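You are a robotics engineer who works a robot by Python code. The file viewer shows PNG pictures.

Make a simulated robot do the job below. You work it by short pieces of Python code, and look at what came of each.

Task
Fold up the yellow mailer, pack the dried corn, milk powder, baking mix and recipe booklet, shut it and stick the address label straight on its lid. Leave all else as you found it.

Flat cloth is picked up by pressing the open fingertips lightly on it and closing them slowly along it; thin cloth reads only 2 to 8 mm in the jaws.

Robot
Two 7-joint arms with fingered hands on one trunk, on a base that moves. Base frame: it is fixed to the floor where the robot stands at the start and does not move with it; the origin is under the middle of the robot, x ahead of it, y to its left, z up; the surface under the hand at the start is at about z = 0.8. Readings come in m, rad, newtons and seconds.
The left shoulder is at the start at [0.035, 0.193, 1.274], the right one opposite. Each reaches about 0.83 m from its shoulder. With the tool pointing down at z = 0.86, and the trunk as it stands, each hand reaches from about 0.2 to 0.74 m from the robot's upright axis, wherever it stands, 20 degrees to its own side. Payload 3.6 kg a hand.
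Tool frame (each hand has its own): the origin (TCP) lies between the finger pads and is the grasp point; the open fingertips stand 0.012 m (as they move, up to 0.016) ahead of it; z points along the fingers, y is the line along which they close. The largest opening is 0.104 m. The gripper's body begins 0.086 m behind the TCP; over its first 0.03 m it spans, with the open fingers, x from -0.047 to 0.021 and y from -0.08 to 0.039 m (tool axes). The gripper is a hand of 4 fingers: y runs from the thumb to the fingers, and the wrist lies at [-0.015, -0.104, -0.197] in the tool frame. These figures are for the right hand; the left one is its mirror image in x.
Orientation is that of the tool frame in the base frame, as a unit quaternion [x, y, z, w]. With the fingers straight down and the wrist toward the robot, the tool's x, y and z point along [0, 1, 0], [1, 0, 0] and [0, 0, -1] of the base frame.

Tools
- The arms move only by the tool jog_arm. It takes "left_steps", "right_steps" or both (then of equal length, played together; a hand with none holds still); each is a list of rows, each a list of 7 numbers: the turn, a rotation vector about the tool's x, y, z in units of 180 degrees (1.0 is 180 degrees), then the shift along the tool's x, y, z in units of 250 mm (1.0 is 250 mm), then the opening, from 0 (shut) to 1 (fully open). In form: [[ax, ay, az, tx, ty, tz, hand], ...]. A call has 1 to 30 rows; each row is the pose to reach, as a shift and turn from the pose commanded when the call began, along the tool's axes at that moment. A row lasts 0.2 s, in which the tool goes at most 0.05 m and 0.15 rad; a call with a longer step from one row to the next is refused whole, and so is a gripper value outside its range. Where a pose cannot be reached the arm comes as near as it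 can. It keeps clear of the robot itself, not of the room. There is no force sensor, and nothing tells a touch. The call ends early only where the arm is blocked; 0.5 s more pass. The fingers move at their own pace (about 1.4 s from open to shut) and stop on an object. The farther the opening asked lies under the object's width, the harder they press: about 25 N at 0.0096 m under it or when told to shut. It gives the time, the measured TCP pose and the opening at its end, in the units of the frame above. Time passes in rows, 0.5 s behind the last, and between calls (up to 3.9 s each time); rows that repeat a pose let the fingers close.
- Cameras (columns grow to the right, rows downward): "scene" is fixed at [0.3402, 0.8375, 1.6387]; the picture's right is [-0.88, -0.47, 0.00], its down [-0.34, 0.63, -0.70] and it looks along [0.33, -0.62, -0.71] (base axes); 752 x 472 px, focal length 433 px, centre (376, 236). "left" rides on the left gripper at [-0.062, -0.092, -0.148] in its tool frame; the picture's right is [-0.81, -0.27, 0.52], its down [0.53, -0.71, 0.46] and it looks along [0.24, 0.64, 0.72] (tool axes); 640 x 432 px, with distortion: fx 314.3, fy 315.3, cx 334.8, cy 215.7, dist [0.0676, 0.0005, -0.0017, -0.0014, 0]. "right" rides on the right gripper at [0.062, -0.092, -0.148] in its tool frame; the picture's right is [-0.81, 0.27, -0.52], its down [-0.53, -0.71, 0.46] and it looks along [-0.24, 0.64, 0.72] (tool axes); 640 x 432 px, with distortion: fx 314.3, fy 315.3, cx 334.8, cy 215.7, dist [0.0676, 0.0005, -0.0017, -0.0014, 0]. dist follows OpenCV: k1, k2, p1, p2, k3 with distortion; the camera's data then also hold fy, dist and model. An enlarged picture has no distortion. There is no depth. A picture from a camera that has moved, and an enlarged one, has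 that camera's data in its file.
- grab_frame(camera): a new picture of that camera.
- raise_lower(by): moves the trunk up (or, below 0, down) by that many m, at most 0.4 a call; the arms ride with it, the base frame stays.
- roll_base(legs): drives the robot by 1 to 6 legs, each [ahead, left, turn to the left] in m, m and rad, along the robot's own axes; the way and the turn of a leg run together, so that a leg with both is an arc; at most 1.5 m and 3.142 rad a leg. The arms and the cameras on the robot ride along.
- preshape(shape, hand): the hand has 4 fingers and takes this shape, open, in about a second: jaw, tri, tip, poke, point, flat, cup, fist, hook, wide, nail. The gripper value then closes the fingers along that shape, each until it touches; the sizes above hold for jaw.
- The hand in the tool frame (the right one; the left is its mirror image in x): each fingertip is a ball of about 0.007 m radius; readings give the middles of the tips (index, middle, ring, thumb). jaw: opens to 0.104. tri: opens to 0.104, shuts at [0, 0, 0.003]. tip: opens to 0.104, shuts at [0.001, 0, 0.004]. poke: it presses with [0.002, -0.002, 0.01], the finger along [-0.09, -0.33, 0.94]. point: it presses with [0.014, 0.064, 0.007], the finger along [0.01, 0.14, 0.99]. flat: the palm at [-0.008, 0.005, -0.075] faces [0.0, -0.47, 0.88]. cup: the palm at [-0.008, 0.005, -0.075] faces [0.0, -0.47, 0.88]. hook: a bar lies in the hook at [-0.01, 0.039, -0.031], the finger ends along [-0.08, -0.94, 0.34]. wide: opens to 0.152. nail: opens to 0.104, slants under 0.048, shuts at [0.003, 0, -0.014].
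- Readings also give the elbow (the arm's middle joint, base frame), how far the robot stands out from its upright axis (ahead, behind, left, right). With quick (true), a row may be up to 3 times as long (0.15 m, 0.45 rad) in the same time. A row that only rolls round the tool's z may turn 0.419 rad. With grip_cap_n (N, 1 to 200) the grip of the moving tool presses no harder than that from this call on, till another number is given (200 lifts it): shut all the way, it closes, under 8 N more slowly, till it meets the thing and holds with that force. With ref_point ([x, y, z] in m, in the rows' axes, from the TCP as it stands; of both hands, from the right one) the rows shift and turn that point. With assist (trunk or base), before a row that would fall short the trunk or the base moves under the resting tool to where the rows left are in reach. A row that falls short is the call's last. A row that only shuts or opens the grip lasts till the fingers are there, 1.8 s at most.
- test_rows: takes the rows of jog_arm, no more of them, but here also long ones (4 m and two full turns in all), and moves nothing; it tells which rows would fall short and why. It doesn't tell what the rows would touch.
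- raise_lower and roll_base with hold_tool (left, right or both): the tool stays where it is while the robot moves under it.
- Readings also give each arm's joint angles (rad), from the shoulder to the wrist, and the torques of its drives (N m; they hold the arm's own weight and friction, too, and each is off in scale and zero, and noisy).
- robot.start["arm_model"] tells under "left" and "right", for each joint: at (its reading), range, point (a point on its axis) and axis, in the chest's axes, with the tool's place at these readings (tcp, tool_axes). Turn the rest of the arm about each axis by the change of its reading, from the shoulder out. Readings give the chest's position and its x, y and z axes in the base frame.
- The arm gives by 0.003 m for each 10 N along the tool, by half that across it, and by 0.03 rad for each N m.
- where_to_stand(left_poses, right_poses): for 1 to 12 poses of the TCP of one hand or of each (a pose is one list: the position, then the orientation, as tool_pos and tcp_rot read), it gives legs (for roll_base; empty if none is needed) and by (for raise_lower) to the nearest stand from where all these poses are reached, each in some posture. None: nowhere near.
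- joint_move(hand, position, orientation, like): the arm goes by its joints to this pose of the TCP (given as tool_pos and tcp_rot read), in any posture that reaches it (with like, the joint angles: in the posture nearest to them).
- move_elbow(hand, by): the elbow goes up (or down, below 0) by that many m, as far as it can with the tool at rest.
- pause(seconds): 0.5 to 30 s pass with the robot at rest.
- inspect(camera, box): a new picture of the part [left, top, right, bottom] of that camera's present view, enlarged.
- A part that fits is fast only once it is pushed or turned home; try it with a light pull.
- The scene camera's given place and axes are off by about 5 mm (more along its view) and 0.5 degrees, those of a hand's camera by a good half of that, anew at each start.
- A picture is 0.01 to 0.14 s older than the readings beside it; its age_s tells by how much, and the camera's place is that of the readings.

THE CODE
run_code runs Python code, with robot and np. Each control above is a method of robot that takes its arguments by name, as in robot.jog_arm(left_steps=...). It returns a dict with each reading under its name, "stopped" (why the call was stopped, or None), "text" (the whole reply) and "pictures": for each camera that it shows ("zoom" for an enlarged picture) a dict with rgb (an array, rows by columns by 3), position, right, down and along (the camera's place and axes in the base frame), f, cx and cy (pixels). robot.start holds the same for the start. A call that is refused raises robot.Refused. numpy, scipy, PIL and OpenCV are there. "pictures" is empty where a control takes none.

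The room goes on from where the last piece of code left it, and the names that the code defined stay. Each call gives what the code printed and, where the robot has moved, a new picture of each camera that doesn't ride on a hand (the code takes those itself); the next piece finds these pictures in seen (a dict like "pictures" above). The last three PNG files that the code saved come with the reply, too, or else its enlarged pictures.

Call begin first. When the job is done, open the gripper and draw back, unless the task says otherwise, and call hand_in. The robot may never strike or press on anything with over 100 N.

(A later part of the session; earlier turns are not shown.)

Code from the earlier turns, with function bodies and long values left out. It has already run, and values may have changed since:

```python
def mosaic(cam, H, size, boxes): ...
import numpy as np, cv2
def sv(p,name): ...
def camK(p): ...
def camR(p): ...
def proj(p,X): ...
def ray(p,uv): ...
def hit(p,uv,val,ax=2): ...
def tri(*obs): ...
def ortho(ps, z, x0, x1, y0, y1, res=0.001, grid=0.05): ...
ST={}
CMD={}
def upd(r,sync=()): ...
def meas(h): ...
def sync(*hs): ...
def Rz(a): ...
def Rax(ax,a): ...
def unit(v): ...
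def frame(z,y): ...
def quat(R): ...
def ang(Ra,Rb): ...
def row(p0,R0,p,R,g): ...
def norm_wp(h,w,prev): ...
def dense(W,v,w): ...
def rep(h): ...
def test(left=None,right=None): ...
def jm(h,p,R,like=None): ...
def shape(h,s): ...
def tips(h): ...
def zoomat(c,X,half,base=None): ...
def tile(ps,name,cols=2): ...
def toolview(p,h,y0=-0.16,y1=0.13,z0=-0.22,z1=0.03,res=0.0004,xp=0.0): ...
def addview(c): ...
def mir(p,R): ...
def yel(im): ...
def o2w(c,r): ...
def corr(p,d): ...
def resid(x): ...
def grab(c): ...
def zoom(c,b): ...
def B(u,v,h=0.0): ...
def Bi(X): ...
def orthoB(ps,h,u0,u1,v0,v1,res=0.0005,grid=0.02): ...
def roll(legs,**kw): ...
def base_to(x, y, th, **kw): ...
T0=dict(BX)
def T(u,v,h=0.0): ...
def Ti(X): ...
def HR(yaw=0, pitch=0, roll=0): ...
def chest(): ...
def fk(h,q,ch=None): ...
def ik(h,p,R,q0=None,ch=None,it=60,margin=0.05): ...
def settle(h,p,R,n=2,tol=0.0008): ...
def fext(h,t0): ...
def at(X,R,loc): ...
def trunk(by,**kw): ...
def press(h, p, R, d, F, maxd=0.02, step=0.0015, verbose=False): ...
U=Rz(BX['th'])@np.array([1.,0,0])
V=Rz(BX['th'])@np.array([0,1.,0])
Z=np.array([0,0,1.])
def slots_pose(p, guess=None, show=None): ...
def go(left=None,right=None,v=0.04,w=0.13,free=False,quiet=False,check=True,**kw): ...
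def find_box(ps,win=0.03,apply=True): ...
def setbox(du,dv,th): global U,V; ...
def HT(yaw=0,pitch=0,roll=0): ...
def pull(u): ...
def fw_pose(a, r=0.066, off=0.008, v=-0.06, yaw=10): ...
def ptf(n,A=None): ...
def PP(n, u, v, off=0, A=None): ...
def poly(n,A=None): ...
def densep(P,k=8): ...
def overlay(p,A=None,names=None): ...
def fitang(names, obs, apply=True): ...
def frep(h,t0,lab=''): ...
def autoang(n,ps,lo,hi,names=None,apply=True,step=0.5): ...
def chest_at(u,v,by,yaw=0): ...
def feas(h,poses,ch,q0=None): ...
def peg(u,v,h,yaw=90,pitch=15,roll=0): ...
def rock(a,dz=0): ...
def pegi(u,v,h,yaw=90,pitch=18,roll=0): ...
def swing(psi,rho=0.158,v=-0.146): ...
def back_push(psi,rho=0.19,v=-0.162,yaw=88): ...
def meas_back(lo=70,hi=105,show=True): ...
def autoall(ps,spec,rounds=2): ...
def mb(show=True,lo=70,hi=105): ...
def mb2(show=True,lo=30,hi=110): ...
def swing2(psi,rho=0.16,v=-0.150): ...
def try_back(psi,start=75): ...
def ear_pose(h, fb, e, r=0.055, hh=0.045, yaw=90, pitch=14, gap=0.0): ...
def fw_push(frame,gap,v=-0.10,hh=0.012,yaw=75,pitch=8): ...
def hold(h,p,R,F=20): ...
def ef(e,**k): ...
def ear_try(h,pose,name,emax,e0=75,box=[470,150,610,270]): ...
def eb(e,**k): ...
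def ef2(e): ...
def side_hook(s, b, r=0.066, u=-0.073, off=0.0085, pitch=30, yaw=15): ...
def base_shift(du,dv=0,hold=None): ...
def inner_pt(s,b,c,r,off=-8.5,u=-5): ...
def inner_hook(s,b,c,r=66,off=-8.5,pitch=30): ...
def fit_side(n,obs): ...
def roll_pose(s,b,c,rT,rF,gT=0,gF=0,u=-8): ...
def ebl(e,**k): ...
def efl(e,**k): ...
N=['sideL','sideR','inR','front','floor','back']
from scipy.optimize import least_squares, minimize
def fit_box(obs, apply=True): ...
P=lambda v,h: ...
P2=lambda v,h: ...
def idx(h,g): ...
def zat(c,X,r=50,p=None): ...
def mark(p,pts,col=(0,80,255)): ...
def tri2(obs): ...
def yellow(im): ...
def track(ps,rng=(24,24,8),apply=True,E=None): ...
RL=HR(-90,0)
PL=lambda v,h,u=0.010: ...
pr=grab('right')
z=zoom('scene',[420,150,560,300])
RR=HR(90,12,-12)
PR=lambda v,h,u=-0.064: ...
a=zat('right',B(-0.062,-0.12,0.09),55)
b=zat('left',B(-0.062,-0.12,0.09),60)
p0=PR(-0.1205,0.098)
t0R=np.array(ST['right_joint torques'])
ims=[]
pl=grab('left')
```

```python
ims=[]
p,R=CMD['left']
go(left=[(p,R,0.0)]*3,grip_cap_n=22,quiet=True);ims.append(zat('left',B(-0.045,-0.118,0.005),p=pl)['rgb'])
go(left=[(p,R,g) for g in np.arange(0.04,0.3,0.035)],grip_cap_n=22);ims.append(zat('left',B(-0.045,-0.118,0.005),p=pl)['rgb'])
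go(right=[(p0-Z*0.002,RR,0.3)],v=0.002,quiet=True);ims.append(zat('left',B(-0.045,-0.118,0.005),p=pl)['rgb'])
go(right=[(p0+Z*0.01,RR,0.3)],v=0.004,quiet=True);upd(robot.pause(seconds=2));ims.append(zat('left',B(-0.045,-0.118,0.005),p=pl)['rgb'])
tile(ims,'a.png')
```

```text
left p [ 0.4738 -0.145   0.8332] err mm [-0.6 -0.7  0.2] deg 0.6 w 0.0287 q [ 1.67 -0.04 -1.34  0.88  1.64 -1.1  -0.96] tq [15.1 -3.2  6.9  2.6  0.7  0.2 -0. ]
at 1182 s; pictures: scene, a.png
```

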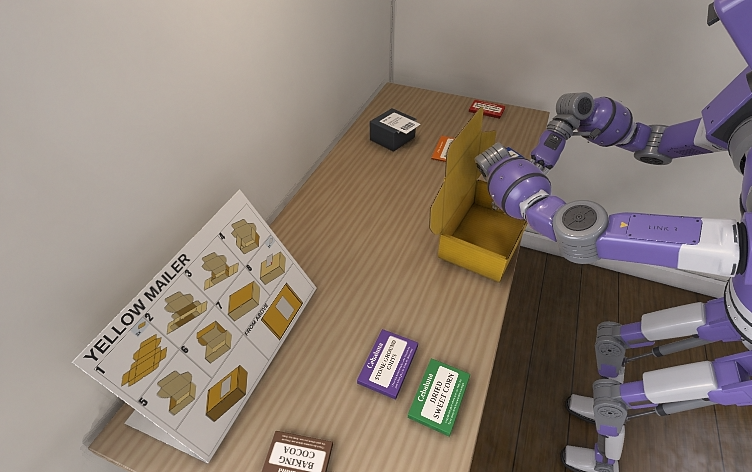

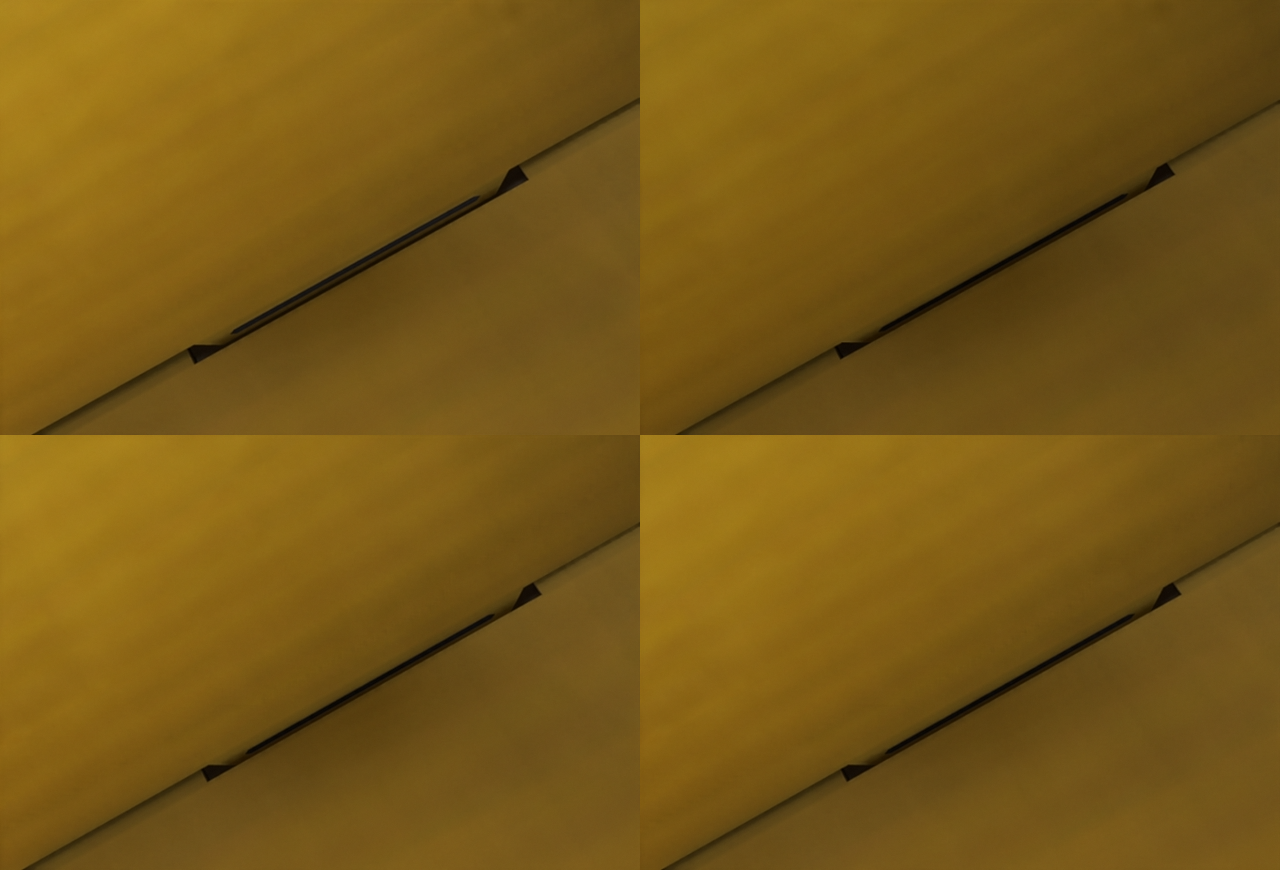

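```python
p,R=CMD['right'];q,Rl=CMD['left']
go(right=[(p+Z*0.03-V*0.05,R),(B(-0.07,-0.30,0.17),HR(45),0.6)],v=0.03,grip_cap_n=200)
go(left=[(q,Rl,0.4),(q+Z*0.11,Rl,0.4),(B(-0.04,0.05,0.17),HR(-70),0.4),(B(-0.12,0.25,0.17),HR(-20),0.6)],v=0.025)
z=zoom('scene',[420,150,560,300]);pl=grab('left');pr=grab('right')
track([z,pr,pl],rng=(8,8,4))
tile([z['rgb'],zoom('scene',[465,175,545,235])['rgb'],pl['rgb'],pr['rgb']],'a.png')
```

```text
right p [ 0.3884 -0.3177  0.9696] err mm [ 0.3  2.2 -0.4] deg 0.2 w 0.0599 q [ 0.53  1.07  0.29  2.12  1.41 -1.46 -0.2 ] tq [ 7.1 12.6  5.3  2.1  0.1  0.8  0. ]
left p [0.3594 0.232  0.9692] err mm [ 1.4  0.5 -0.8] deg 0.5 w 0.061 q [ 1.73  1.36 -1.23  2.23  1.29 -1.02  0.42] tq [ 7.2  3.3  9.3  1.1  0.1  0.5 -0. ]
track [-1.7  1.2  0.2] score 356 -> table frame [-129.4  -18.1    0. ] -8.71
at 1191 s; pictures: scene, a.png
```

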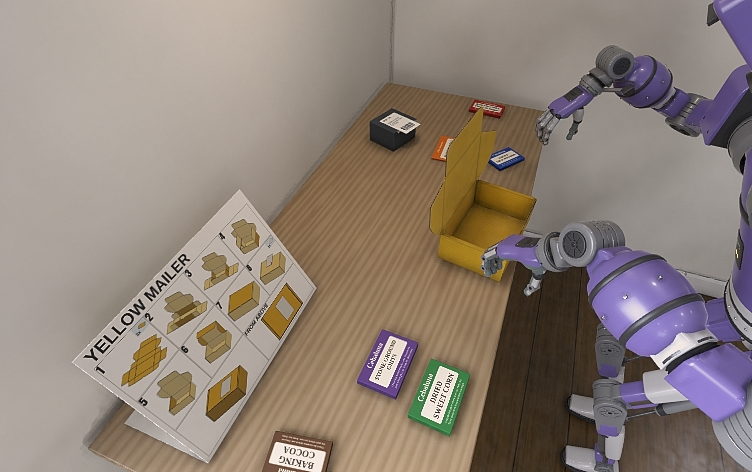

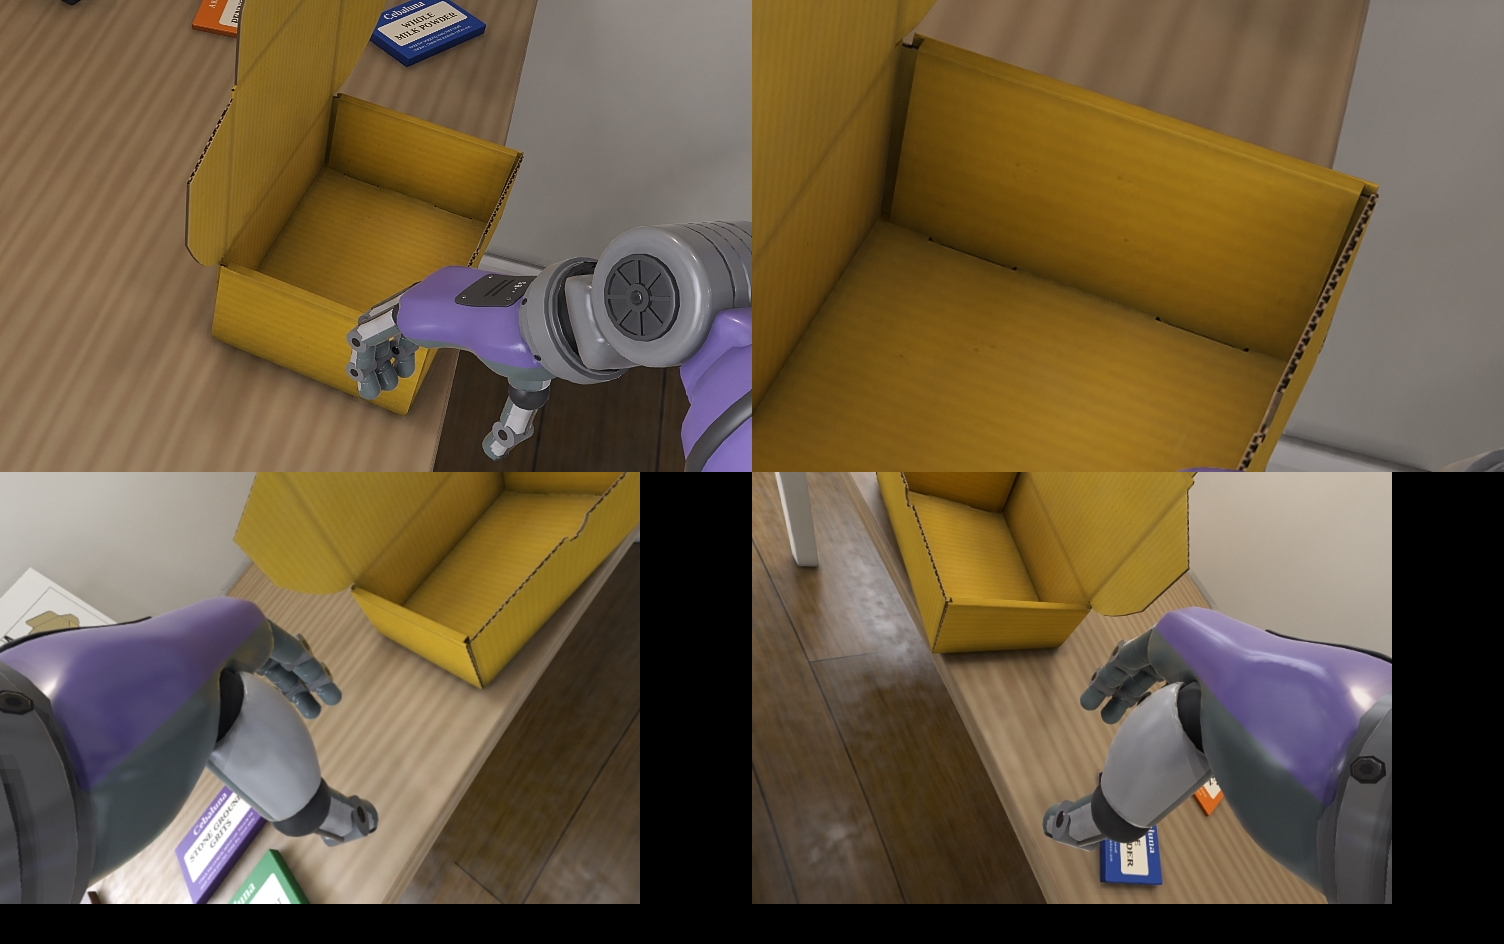

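```python
go(right=[(T(-0.10,-0.47,0.15),HT(10),0.8)],left=[(T(-0.12,0.53,0.12),HT(-10),0.8)],v=0.03)
pl=grab('left');pr=grab('right')
zg=zoom('scene',[390,345,490,445]);zb=zoom('scene',[470,135,540,180])
tile([pl['rgb'],pr['rgb'],zg['rgb'],zb['rgb']],'a.png')
```

```text
left p [0.4141 0.5233 0.9195] err mm [ 2.5 -0.6 -0.5] deg 0.6 w 0.0829 q [ 1.65  1.35 -1.25  1.27  1.72 -0.86 -0.34] tq [9.1 6.2 9.2 1.2 0.4 0.5 0.1]
right p [ 0.5511 -0.4665  0.9492] err mm [ 1.   0.1 -0.8] deg 0.4 w 0.0833 q [ 1.17  0.97 -0.14  1.27  1.12 -1.36 -0.35] tq [11.  12.2  5.4  4.2  0.2  0.8  0.2]
at 1193 s; pictures: scene, a.png
```

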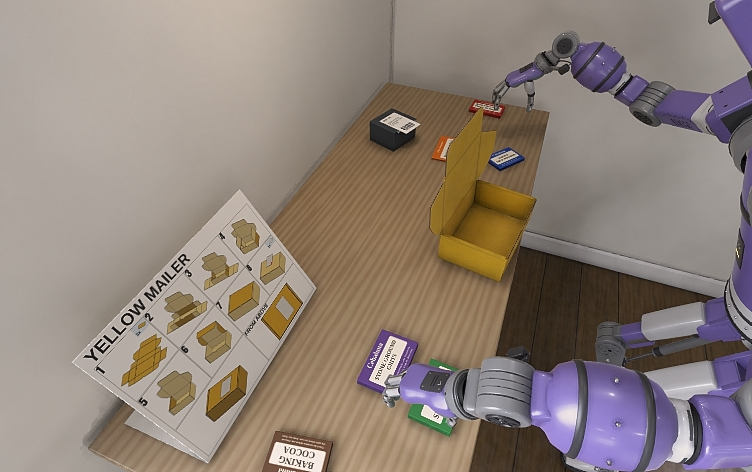

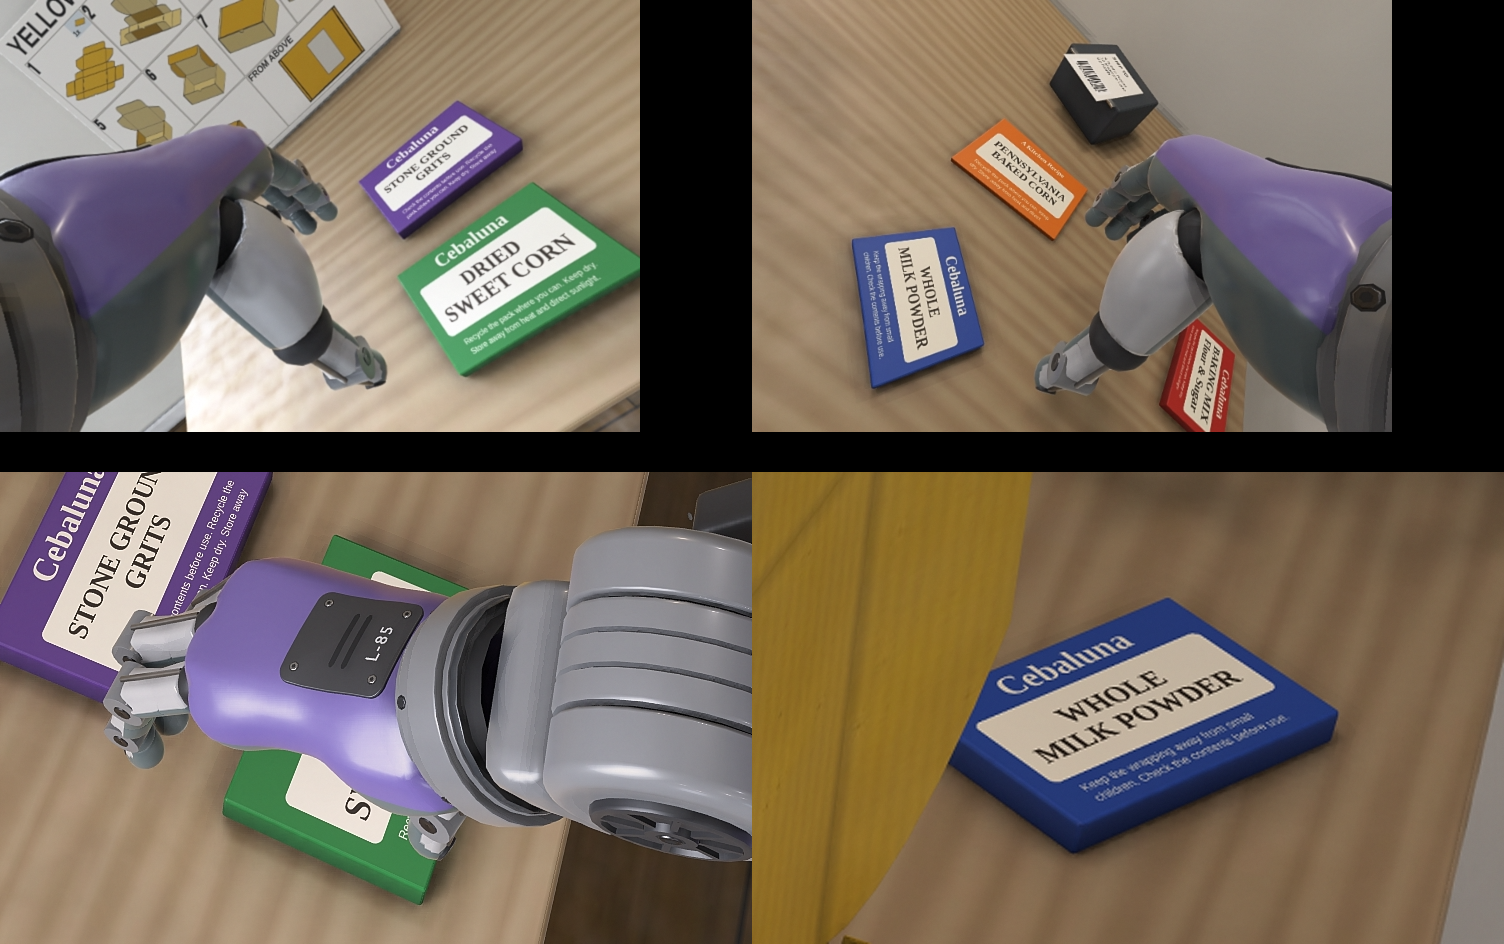

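```python
HUE=dict(green=(50,85),blue=(102,122),orange=(7,15),red=(172,5),purple=(124,145))
def pmask(p,name,near=None):
    hsv=cv2.cvtColor(cv2.GaussianBlur(p['rgb'],(0,0),0.7),cv2.COLOR_RGB2HSV).astype(int);lo,hi=HUE[name];h=hsv[...,0]
    m=((h>=lo)&(h<=hi) if lo<hi else (h>=lo)|(h<=hi))&(hsv[...,1]>(175 if name=='orange' else 120))&(hsv[...,2]>25)
    n,lab,st,ce=cv2.connectedComponentsWithStats(cv2.morphologyEx(m.astype(np.uint8),cv2.MORPH_OPEN,np.ones((2,2))))
    if n<2: return None
    return (lab==1+st[1:,4].argmax()).astype(np.uint8)
def cub(x,z0=0):
    u,v,th,L,W,H=x;c=np.array([[a*L/2,b*W/2,z0+k*H] for k in(0,1) for a,b in((1,1),(1,-1),(-1,-1),(-1,1))])
    return T0['O']+(c@Rz(th).T+[u,v,0])/1000@Rz(T0['th']).T
def drawcub(p,x,z0=0):
    im=p['rgb'].copy();q=proj(p,cub(x,z0))
    for i,j in[(0,1),(1,2),(2,3),(3,0),(4,5),(5,6),(6,7),(7,4),(0,4),(1,5),(2,6),(3,7)]:
        cv2.line(im,tuple((q[i]*16).astype(int)),tuple((q[j]*16).astype(int)),(0,255,255),1,cv2.LINE_AA,4)
    return im
def fit_pack(name,ps,x0,z0=0,fix=None):
    C=[]
    for p in ps:
        m=pmask(p,name);c=max(cv2.findContours(m,cv2.RETR_EXTERNAL,cv2.CHAIN_APPROX_NONE)[0],key=len)[:,0].astype(float)
        hull=cv2.convexHull(c.astype(np.float32));c=c[[abs(cv2.pointPolygonTest(hull,tuple(q),True))<1.5 for q in c]]
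        H,W=m.shape;c=c[(c[:,0]>2)&(c[:,1]>2)&(c[:,0]<W-3)&(c[:,1]<H-3)]
        C.append(c[np.linspace(0,len(c)-1,120).astype(int)])
    def f(y):
        x=np.r_[y,fix] if fix is not None else y;r=[];X=cub(x,z0)
        for p,c in zip(ps,C):
            q=proj(p,X);h=q[cv2.convexHull(q.astype(np.float32),returnPoints=False)[:,0]];e=np.roll(h,-1,0)-h;n=np.c_[e[:,1],-e[:,0]]/np.linalg.norm(e,axis=1)[:,None]
            n*=np.sign(((h-h.mean(0))*n).sum(1))[:,None]
            r.append((((c[:,None]-h)*n).sum(2).max(1)+0.5)/p['f']*np.linalg.norm(p['position']-X.mean(0))*1000)
        return np.concatenate(r)
    y0=np.array(x0[:3] if fix is not None else x0,float)
    s=least_squares(f,y0,loss='soft_l1',f_scale=3);s=least_squares(f,s.x,loss='cauchy',f_scale=1)
    x=np.r_[s.x,fix] if fix is not None else s.x
    print(name,x.round(1),'med res',np.median(np.abs(s.fun.reshape(len(ps),-1)),axis=1).round(2));return x
g1=zat('left',T(-0.135,0.45,0.01),150,p=pl);b1=zat('right',T(-0.115,-0.39,0.01),135,p=pr);o1=zat('right',T(0.06,-0.385,0.01),100,p=pr)
go(right=[(T(-0.13,-0.66,0.16),HT(-25,5),0.8)],left=[(T(-0.24,0.52,0.10),HT(-10,15),0.8)],v=0.03)
pl2=grab('left');pr2=grab('right');zg=zoom('scene',[390,345,490,445]);zr=zoom('scene',[455,88,520,128])
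tile([pl2['rgb'],pr2['rgb'],zg['rgb'],zr['rgb']],'a.png')
```

```text
left p [0.2967 0.5026 0.8982] err mm [ 3.1  2.9 -1.8] deg 0.3 w 0.083 q [ 1.6   1.84 -1.6   1.79  2.32 -0.26 -0.85] tq [2.4 6.3 9.1 0.5 0.4 0.4 0.1]
right p [ 0.5432 -0.6575  0.9598] err mm [ 0.4  1.4 -0.2] deg 0.1 w 0.0835 q [ 1.31  1.06 -0.1   0.84  0.9  -1.13 -0.18] tq [10.6 12.2  3.8  4.6  0.2  0.9  0.1]
at 1195 s; pictures: scene, a.png
```

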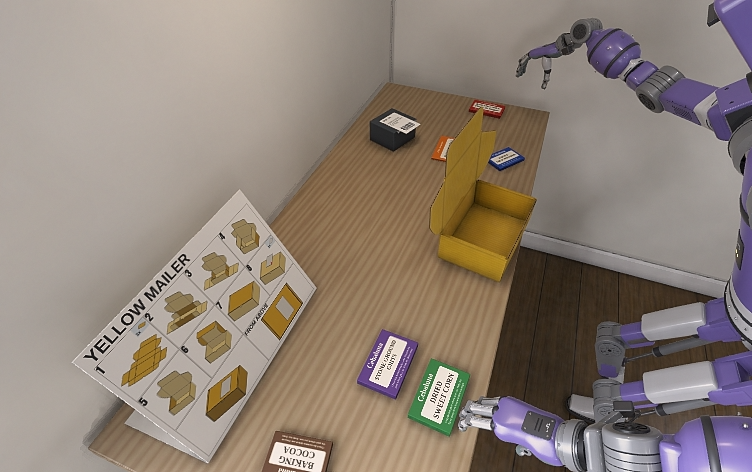

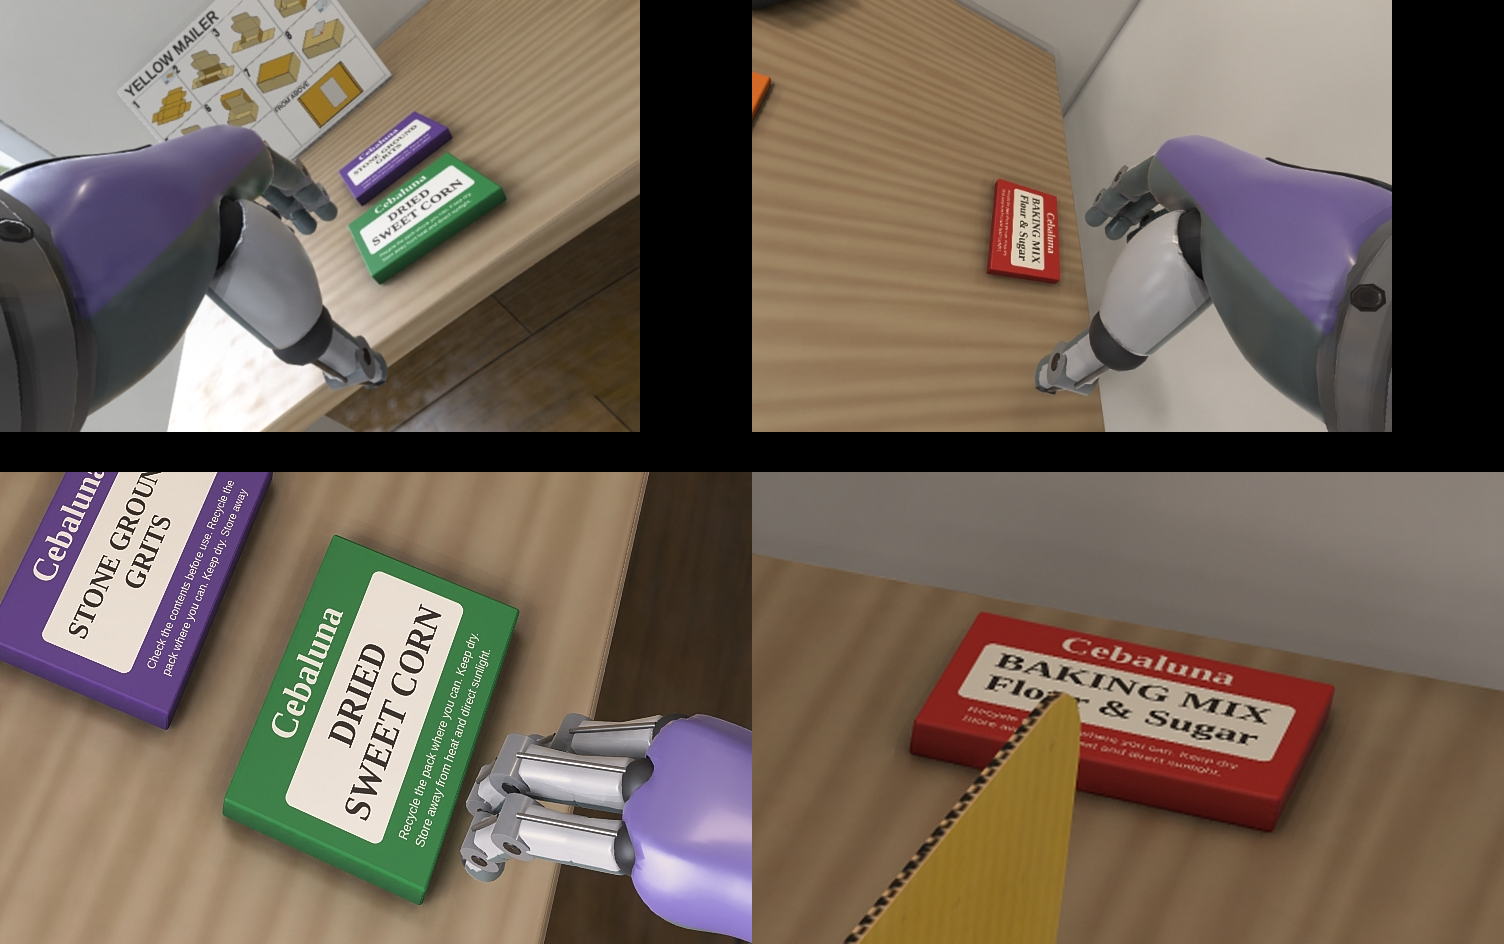

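```python
g2=zat('left',T(-0.135,0.45,0.01),110,p=pl2);r2=zat('right',T(0.0,-0.69,0.01),90,p=pr2)
PK={}
PK['green']=fit_pack('green',[g1,g2,zg],[-135,450,88,115,80,15])
PK['blue']=fit_pack('blue',[b1,zb],[-115,-390,125,110,80,15])
PK['red']=fit_pack('red',[r2,zr],[0,-690,0,110,80,15])
PK['orange']=fit_pack('orange',[o1],[60,-385,90,130,90,8])
tile([drawcub(g2,PK['green']),drawcub(zg,PK['green']),drawcub(b1,PK['blue']),drawcub(zb,PK['blue'])],'a.png')
tile([drawcub(r2,PK['red']),drawcub(zr,PK['red']),drawcub(o1,PK['orange'])],'b.png')
```

```text
green [-135.1  451.6   86.6  128.2   84.1   12.8] med res [1.23 0.14 0.41]
blue [-115.1 -398.3  143.8   74.3  109.     9.2] med res [0.16 0.58]
red [   0.8 -698.6   -3.1  121.3   80.5   10. ] med res [0.28 0.79]
orange [  61.  -388.5   92.3  139.4   99.9    5.8] med res [0.08]
at 1195 s; pictures: a.png, b.png
```

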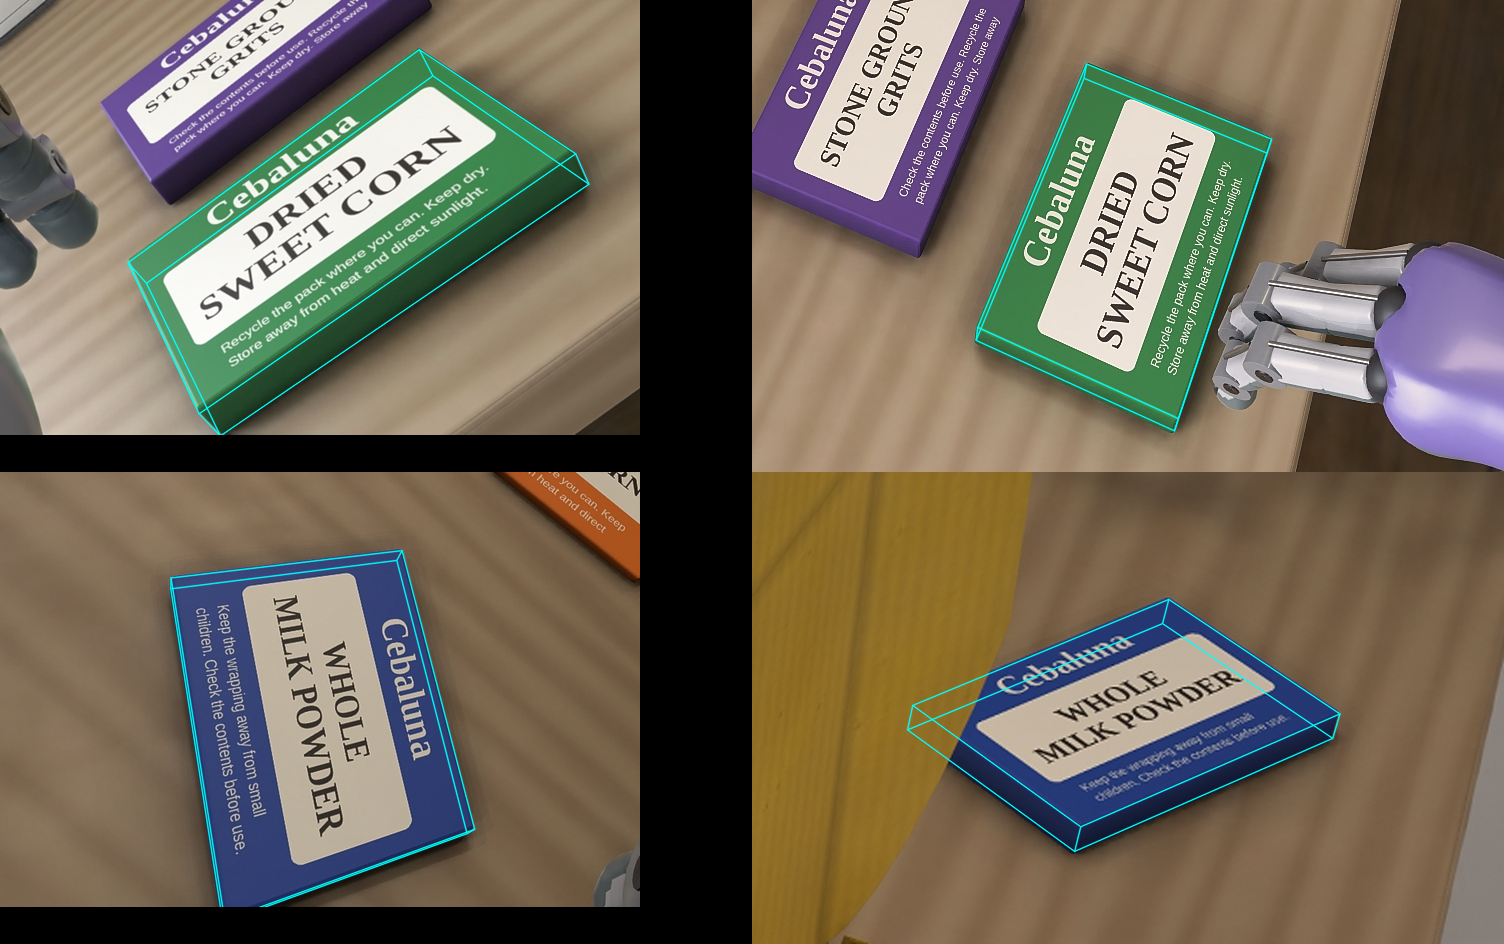

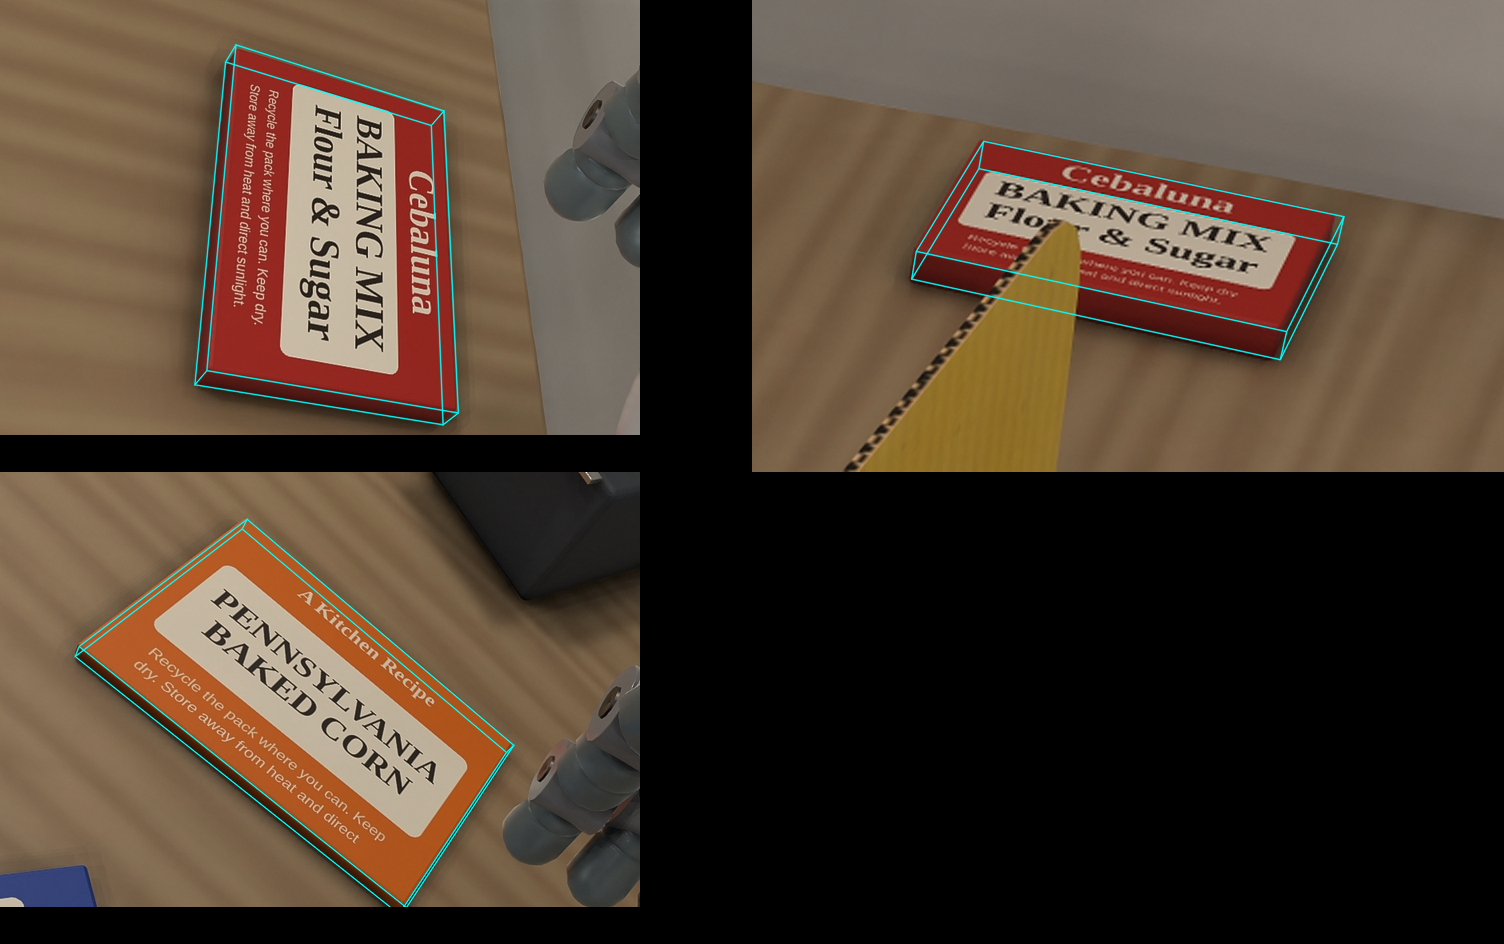

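```python
PK['blue']=np.array([-115.1,-398.3,53.8,109.5,74.5,10])
def ppose(h,name,yaw,hc,dx=0.003):
    x=PK[name];R=HT(yaw);return at(T(x[0]/1000,x[1]/1000,hc),R,[dx*(1 if h=='left' else -1),0,0.003]),R
p,R=ppose('left','green',-3.4,0.009)
go(left=[(p+Z*0.08,R,1.0)],right=[(T(-0.20,-0.38,0.20),HT(10),0.8)],v=0.03)
go(left=[(p+Z*0.022,R,1.0)],v=0.015);settle('left',p+Z*0.02,R)
print((Ti(tips('left'))*1000).round(1))
pl=grab('left');zg=zoom('scene',[360,325,490,445])
tile([mark(dict(pl,rgb=drawcub(pl,PK['green'])),tips('left')),zg['rgb']],'a.png')
```

```text
left p [0.4075 0.4428 0.8907] err mm [ 1.5  1.5 -1.3] deg 0.4 w 0.1032 q [ 1.36  1.39 -1.05  1.66  1.28 -0.8   0.27] tq [ 8.2  8.  10.5  1.2  0.1  0.4  0.1]
right p [ 0.4414 -0.3872  0.9985] err mm [ 1.3  1.9 -1.5] deg 0.3 w 0.0835 q [ 0.64  1.17  0.22  1.96  1.24 -1.43  0.11] tq [ 8.1 13.2  6.2  1.2  0.   0.7  0. ]
left p [0.4081 0.4411 0.833 ] err mm [ 2.1 -0.2 -1. ] deg 0.4 w 0.1032 q [ 1.27  1.33 -1.09  1.59  1.22 -0.66  0.29] tq [8.2 9.4 9.7 1.4 0.1 0.6 0.1]
[[ -78.3  438.2   30.4]
 [ -75.4  455.    29.2]
 [ -73.4  471.1   33.5]
 [-195.   451.9   30.1]]
at 1200 s; pictures: scene, a.png
```

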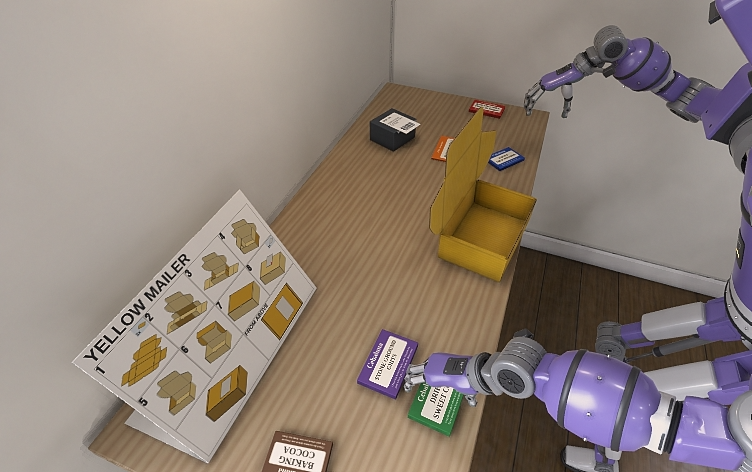

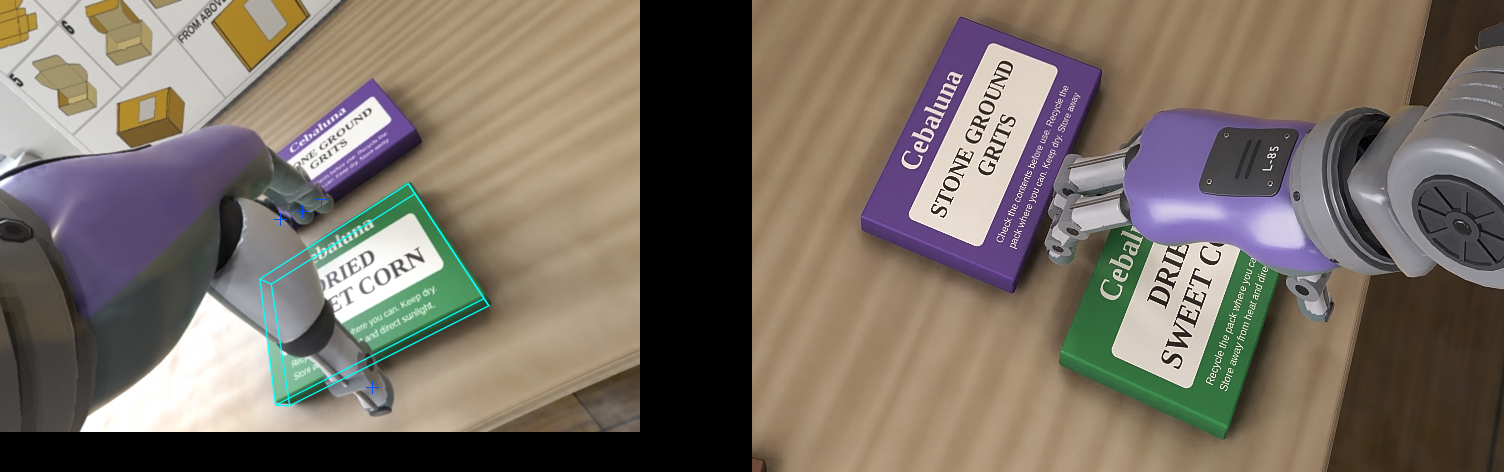

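```python
PK['purple']=fit_pack('purple',[zg],[-15,420,88,110,80,17])
go(left=[(p+Z*0.012,R,0.95),(p,R,0.95)],v=0.004);print((Ti(tips('left'))*1000).round(1))
go(left=[(p,R,0.85),(p,R,0.78)]+[(p,R,0.6)]*3,grip_cap_n=15);print((Ti(tips('left'))*1000).round(1))
t0=np.array(ST['left_joint torques'])
go(left=[(p+Z*0.03,R,0.6)],v=0.006)
pl=grab('left');zg=zoom('scene',[360,325,490,445])
tile([pl['rgb'],zg['rgb']],'a.png')
```

```text
purple [-36.1 522.4  87.8  96.   35.7 206. ] med res [0.16]
left p [0.4054 0.4423 0.8119] err mm [-0.6  1.  -0.1] deg 0.5 w 0.0978 q [ 1.24  1.31 -1.1   1.56  1.19 -0.63  0.3 ] tq [ 7.9 10.   9.5  1.2  0.2  0.5 -0. ]
[[ -81.2  439.9    7.7]
 [ -78.   457.     7.5]
 [ -77.1  474.3    9.8]
 [-192.7  453.    10.7]]
left p [0.4054 0.4427 0.812 ] err mm [-0.6  1.4  0. ] deg 0.4 w 0.0911 q [ 1.24  1.31 -1.1   1.56  1.18 -0.62  0.3 ] tq [7.3 9.9 8.9 1.5 0.2 0.4 0.1]
[[ -87.1  441.3    6.8]
 [ -84.7  458.6    8. ]
 [ -85.   475.4   12. ]
 [-182.4  453.     7.6]]
left p [0.4053 0.4434 0.8411] err mm [-0.7  2.1 -0.9] deg 0.5 w 0.0912 q [ 1.27  1.35 -1.07  1.61  1.22 -0.69  0.29] tq [ 8.9  9.  10.2  1.6  0.1  0.5  0.1]
at 1204 s; pictures: scene, a.png
```

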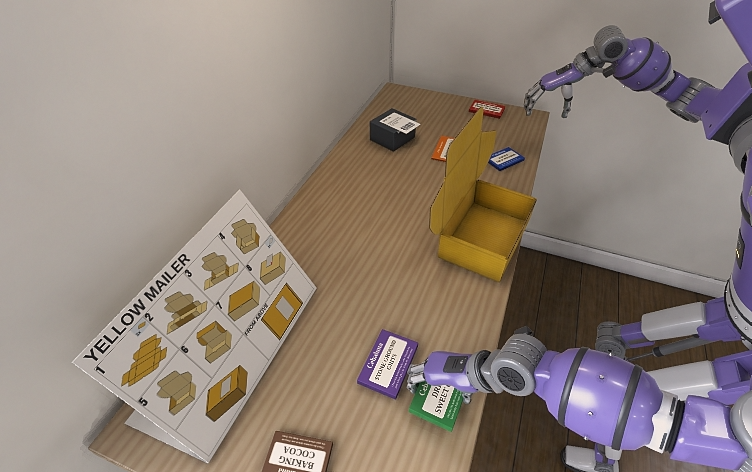

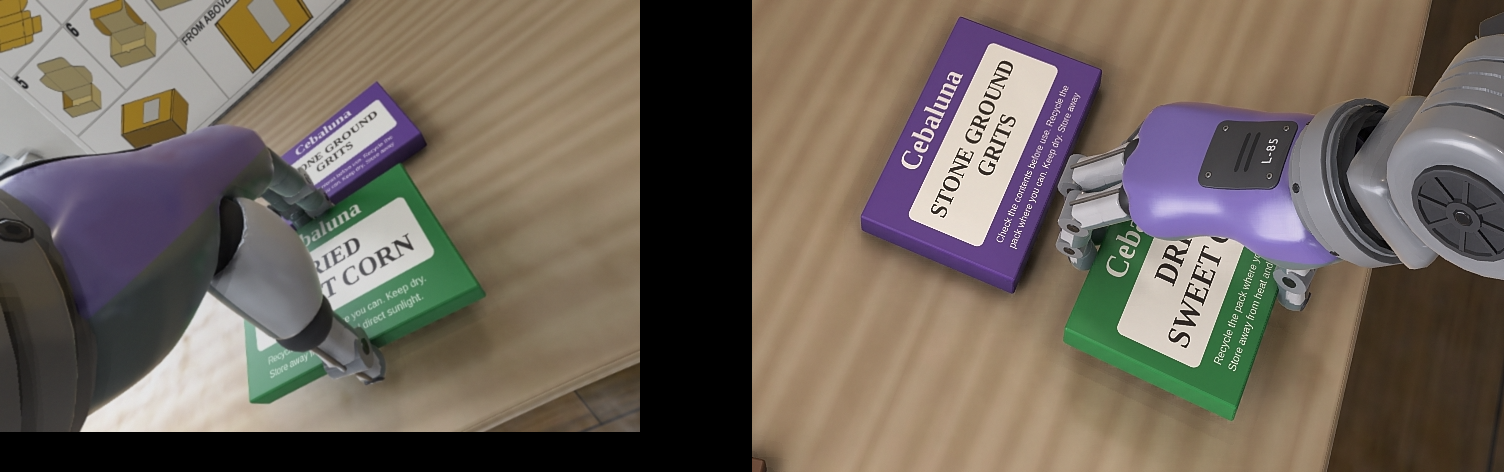

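```python
def inhand(h,name,ps,z0):
    x=fit_pack(name,ps,PK[name],z0=z0,fix=PK[name][3:]);p,R=meas(h)
    X=T(x[0]/1000,x[1]/1000,z0/1000);loc=R.T@(X-p);yaw=np.degrees(np.arctan2(R[1,1],R[0,1]))-T0['th']
    d=(x[2]-yaw)%180-90;print('in hand',(loc*1000).round(1),'turn %.1f'%d);return loc,d
loc,d=inhand('left','green',[pl,zg],29)
def placepose(yaw,u,v,h,loc,d):
    R=HR(yaw-d);return at(B(u,v,h),R,loc),R
p,R=CMD['left']
q,Rq=placepose(-90,0.003,0.0,0.0022,loc,d)
go(left=[(p+Z*0.09,R),(B(-0.03,0.26,0.135),HR(-35)),(q+Z*0.125-U*0.015+V*0.08,HR(-75)),(q+Z*0.115,Rq)],v=0.018,w=0.08)
go(left=[(q+Z*0.09,Rq)],v=0.01);settle('left',q+Z*0.088,Rq)
pl=grab('left');pr=grab('right');z=zoom('scene',[420,150,560,300])
tile([pl['rgb'],pr['rgb'],z['rgb']],'a.png')
```

```text
green [-136.6  452.7   86.3  128.2   84.1   12.8] med res [0.73 0.57]
in hand [ 1.8 -0.9 12.1] turn -0.1
left p [ 0.4702 -0.0215  0.9275] err mm [ 1.7  0.8 -1.8] deg 0.5 w 0.0904 q [ 1.73  0.32 -1.17  1.28  1.66 -1.32 -0.86] tq [15.3 -0.8  9.3  2.6  0.6  0.4  0.1]
left p [ 0.4697 -0.0207  0.9026] err mm [ 1.2  1.6 -1.7] deg 0.5 w 0.0907 q [ 1.68  0.31 -1.18  1.27  1.64 -1.3  -0.89] tq [15.8 -1.1  8.8  2.8  0.8  0.3  0. ]
at 1214 s; pictures: scene, a.png
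```

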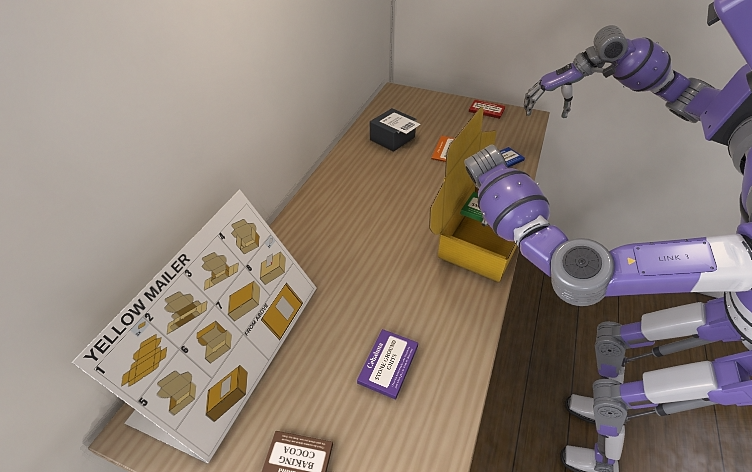

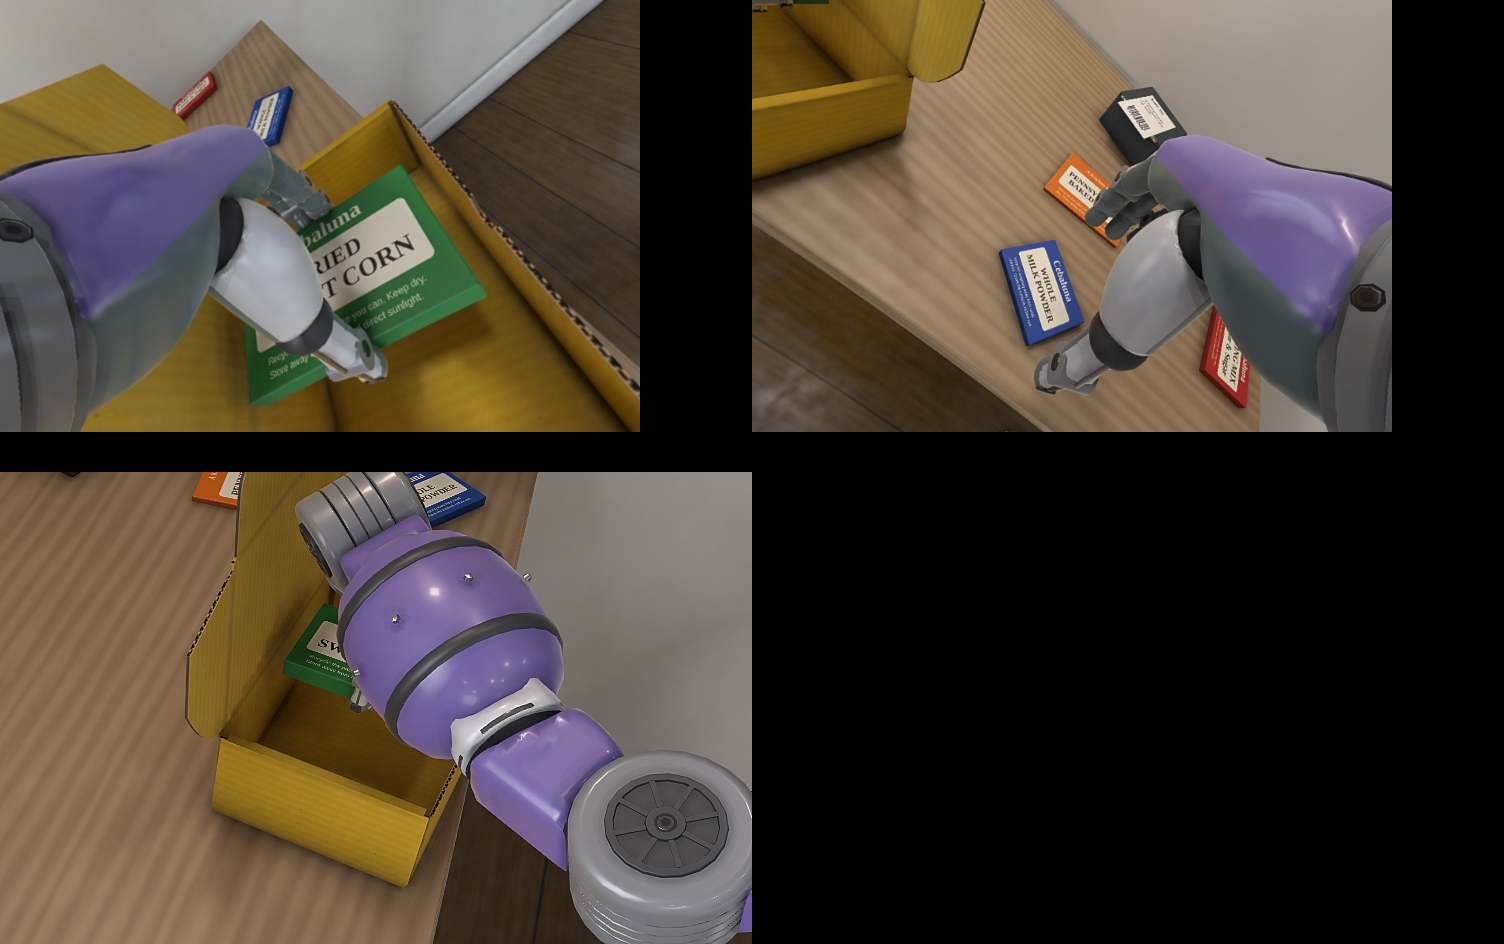

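```python
def lower(h,q,Rq,margin=0.002):
    go(**{h:[(q+Z*0.012,Rq)]},v=0.012,quiet=True);settle(h,q+Z*0.008,Rq);t0=np.array(ST[h+'_joint torques'])
    go(**{h:[(q+Z*margin,Rq)]},v=0.002);print('f',fext(h,t0).round(1),(Bi(tips(h))*1000).round(1).tolist())
lower('left',q,Rq)
go(left=[(q+Z*0.002,Rq,g) for g in(0.78,0.86,0.92,0.97,0.97)],quiet=True)
go(left=[(q+Z*0.03,Rq,0.97),(q+Z*0.13,Rq,0.8),(B(-0.08,0.17,0.17),HR(-55,5),0.6)],v=0.02,grip_cap_n=200)
pl=grab('left');z=zoom('scene',[420,150,560,300])
tile([pl['rgb'],z['rgb'],zoom('scene',[465,175,545,235])['rgb']],'a.png')
```

```text
left p [ 0.4672 -0.0228  0.8161] err mm [-1.3 -0.5 -0.2] deg 0.1 w 0.0886 q [ 1.56  0.28 -1.22  1.14  1.6  -1.18 -1.04] tq [14.8 -1.2  8.1  3.2  0.8  0.3  0. ]
f [-0.3  0.7  0.8] [[-5.6, -48.2, 11.2], [10.7, -49.4, 11.0], [27.8, -48.6, 15.2], [-0.1, 46.9, 11.8]]
left p [0.3938 0.1491 0.9719] err mm [ 0.9 -2.   1.9] deg 0.3 w 0.0638 q [ 1.55  1.05 -0.99  1.99  1.59 -1.07 -0.29] tq [10.5  3.1  8.9  1.4  0.4  0.4 -0. ]
at 1225 s; pictures: scene, a.png
```

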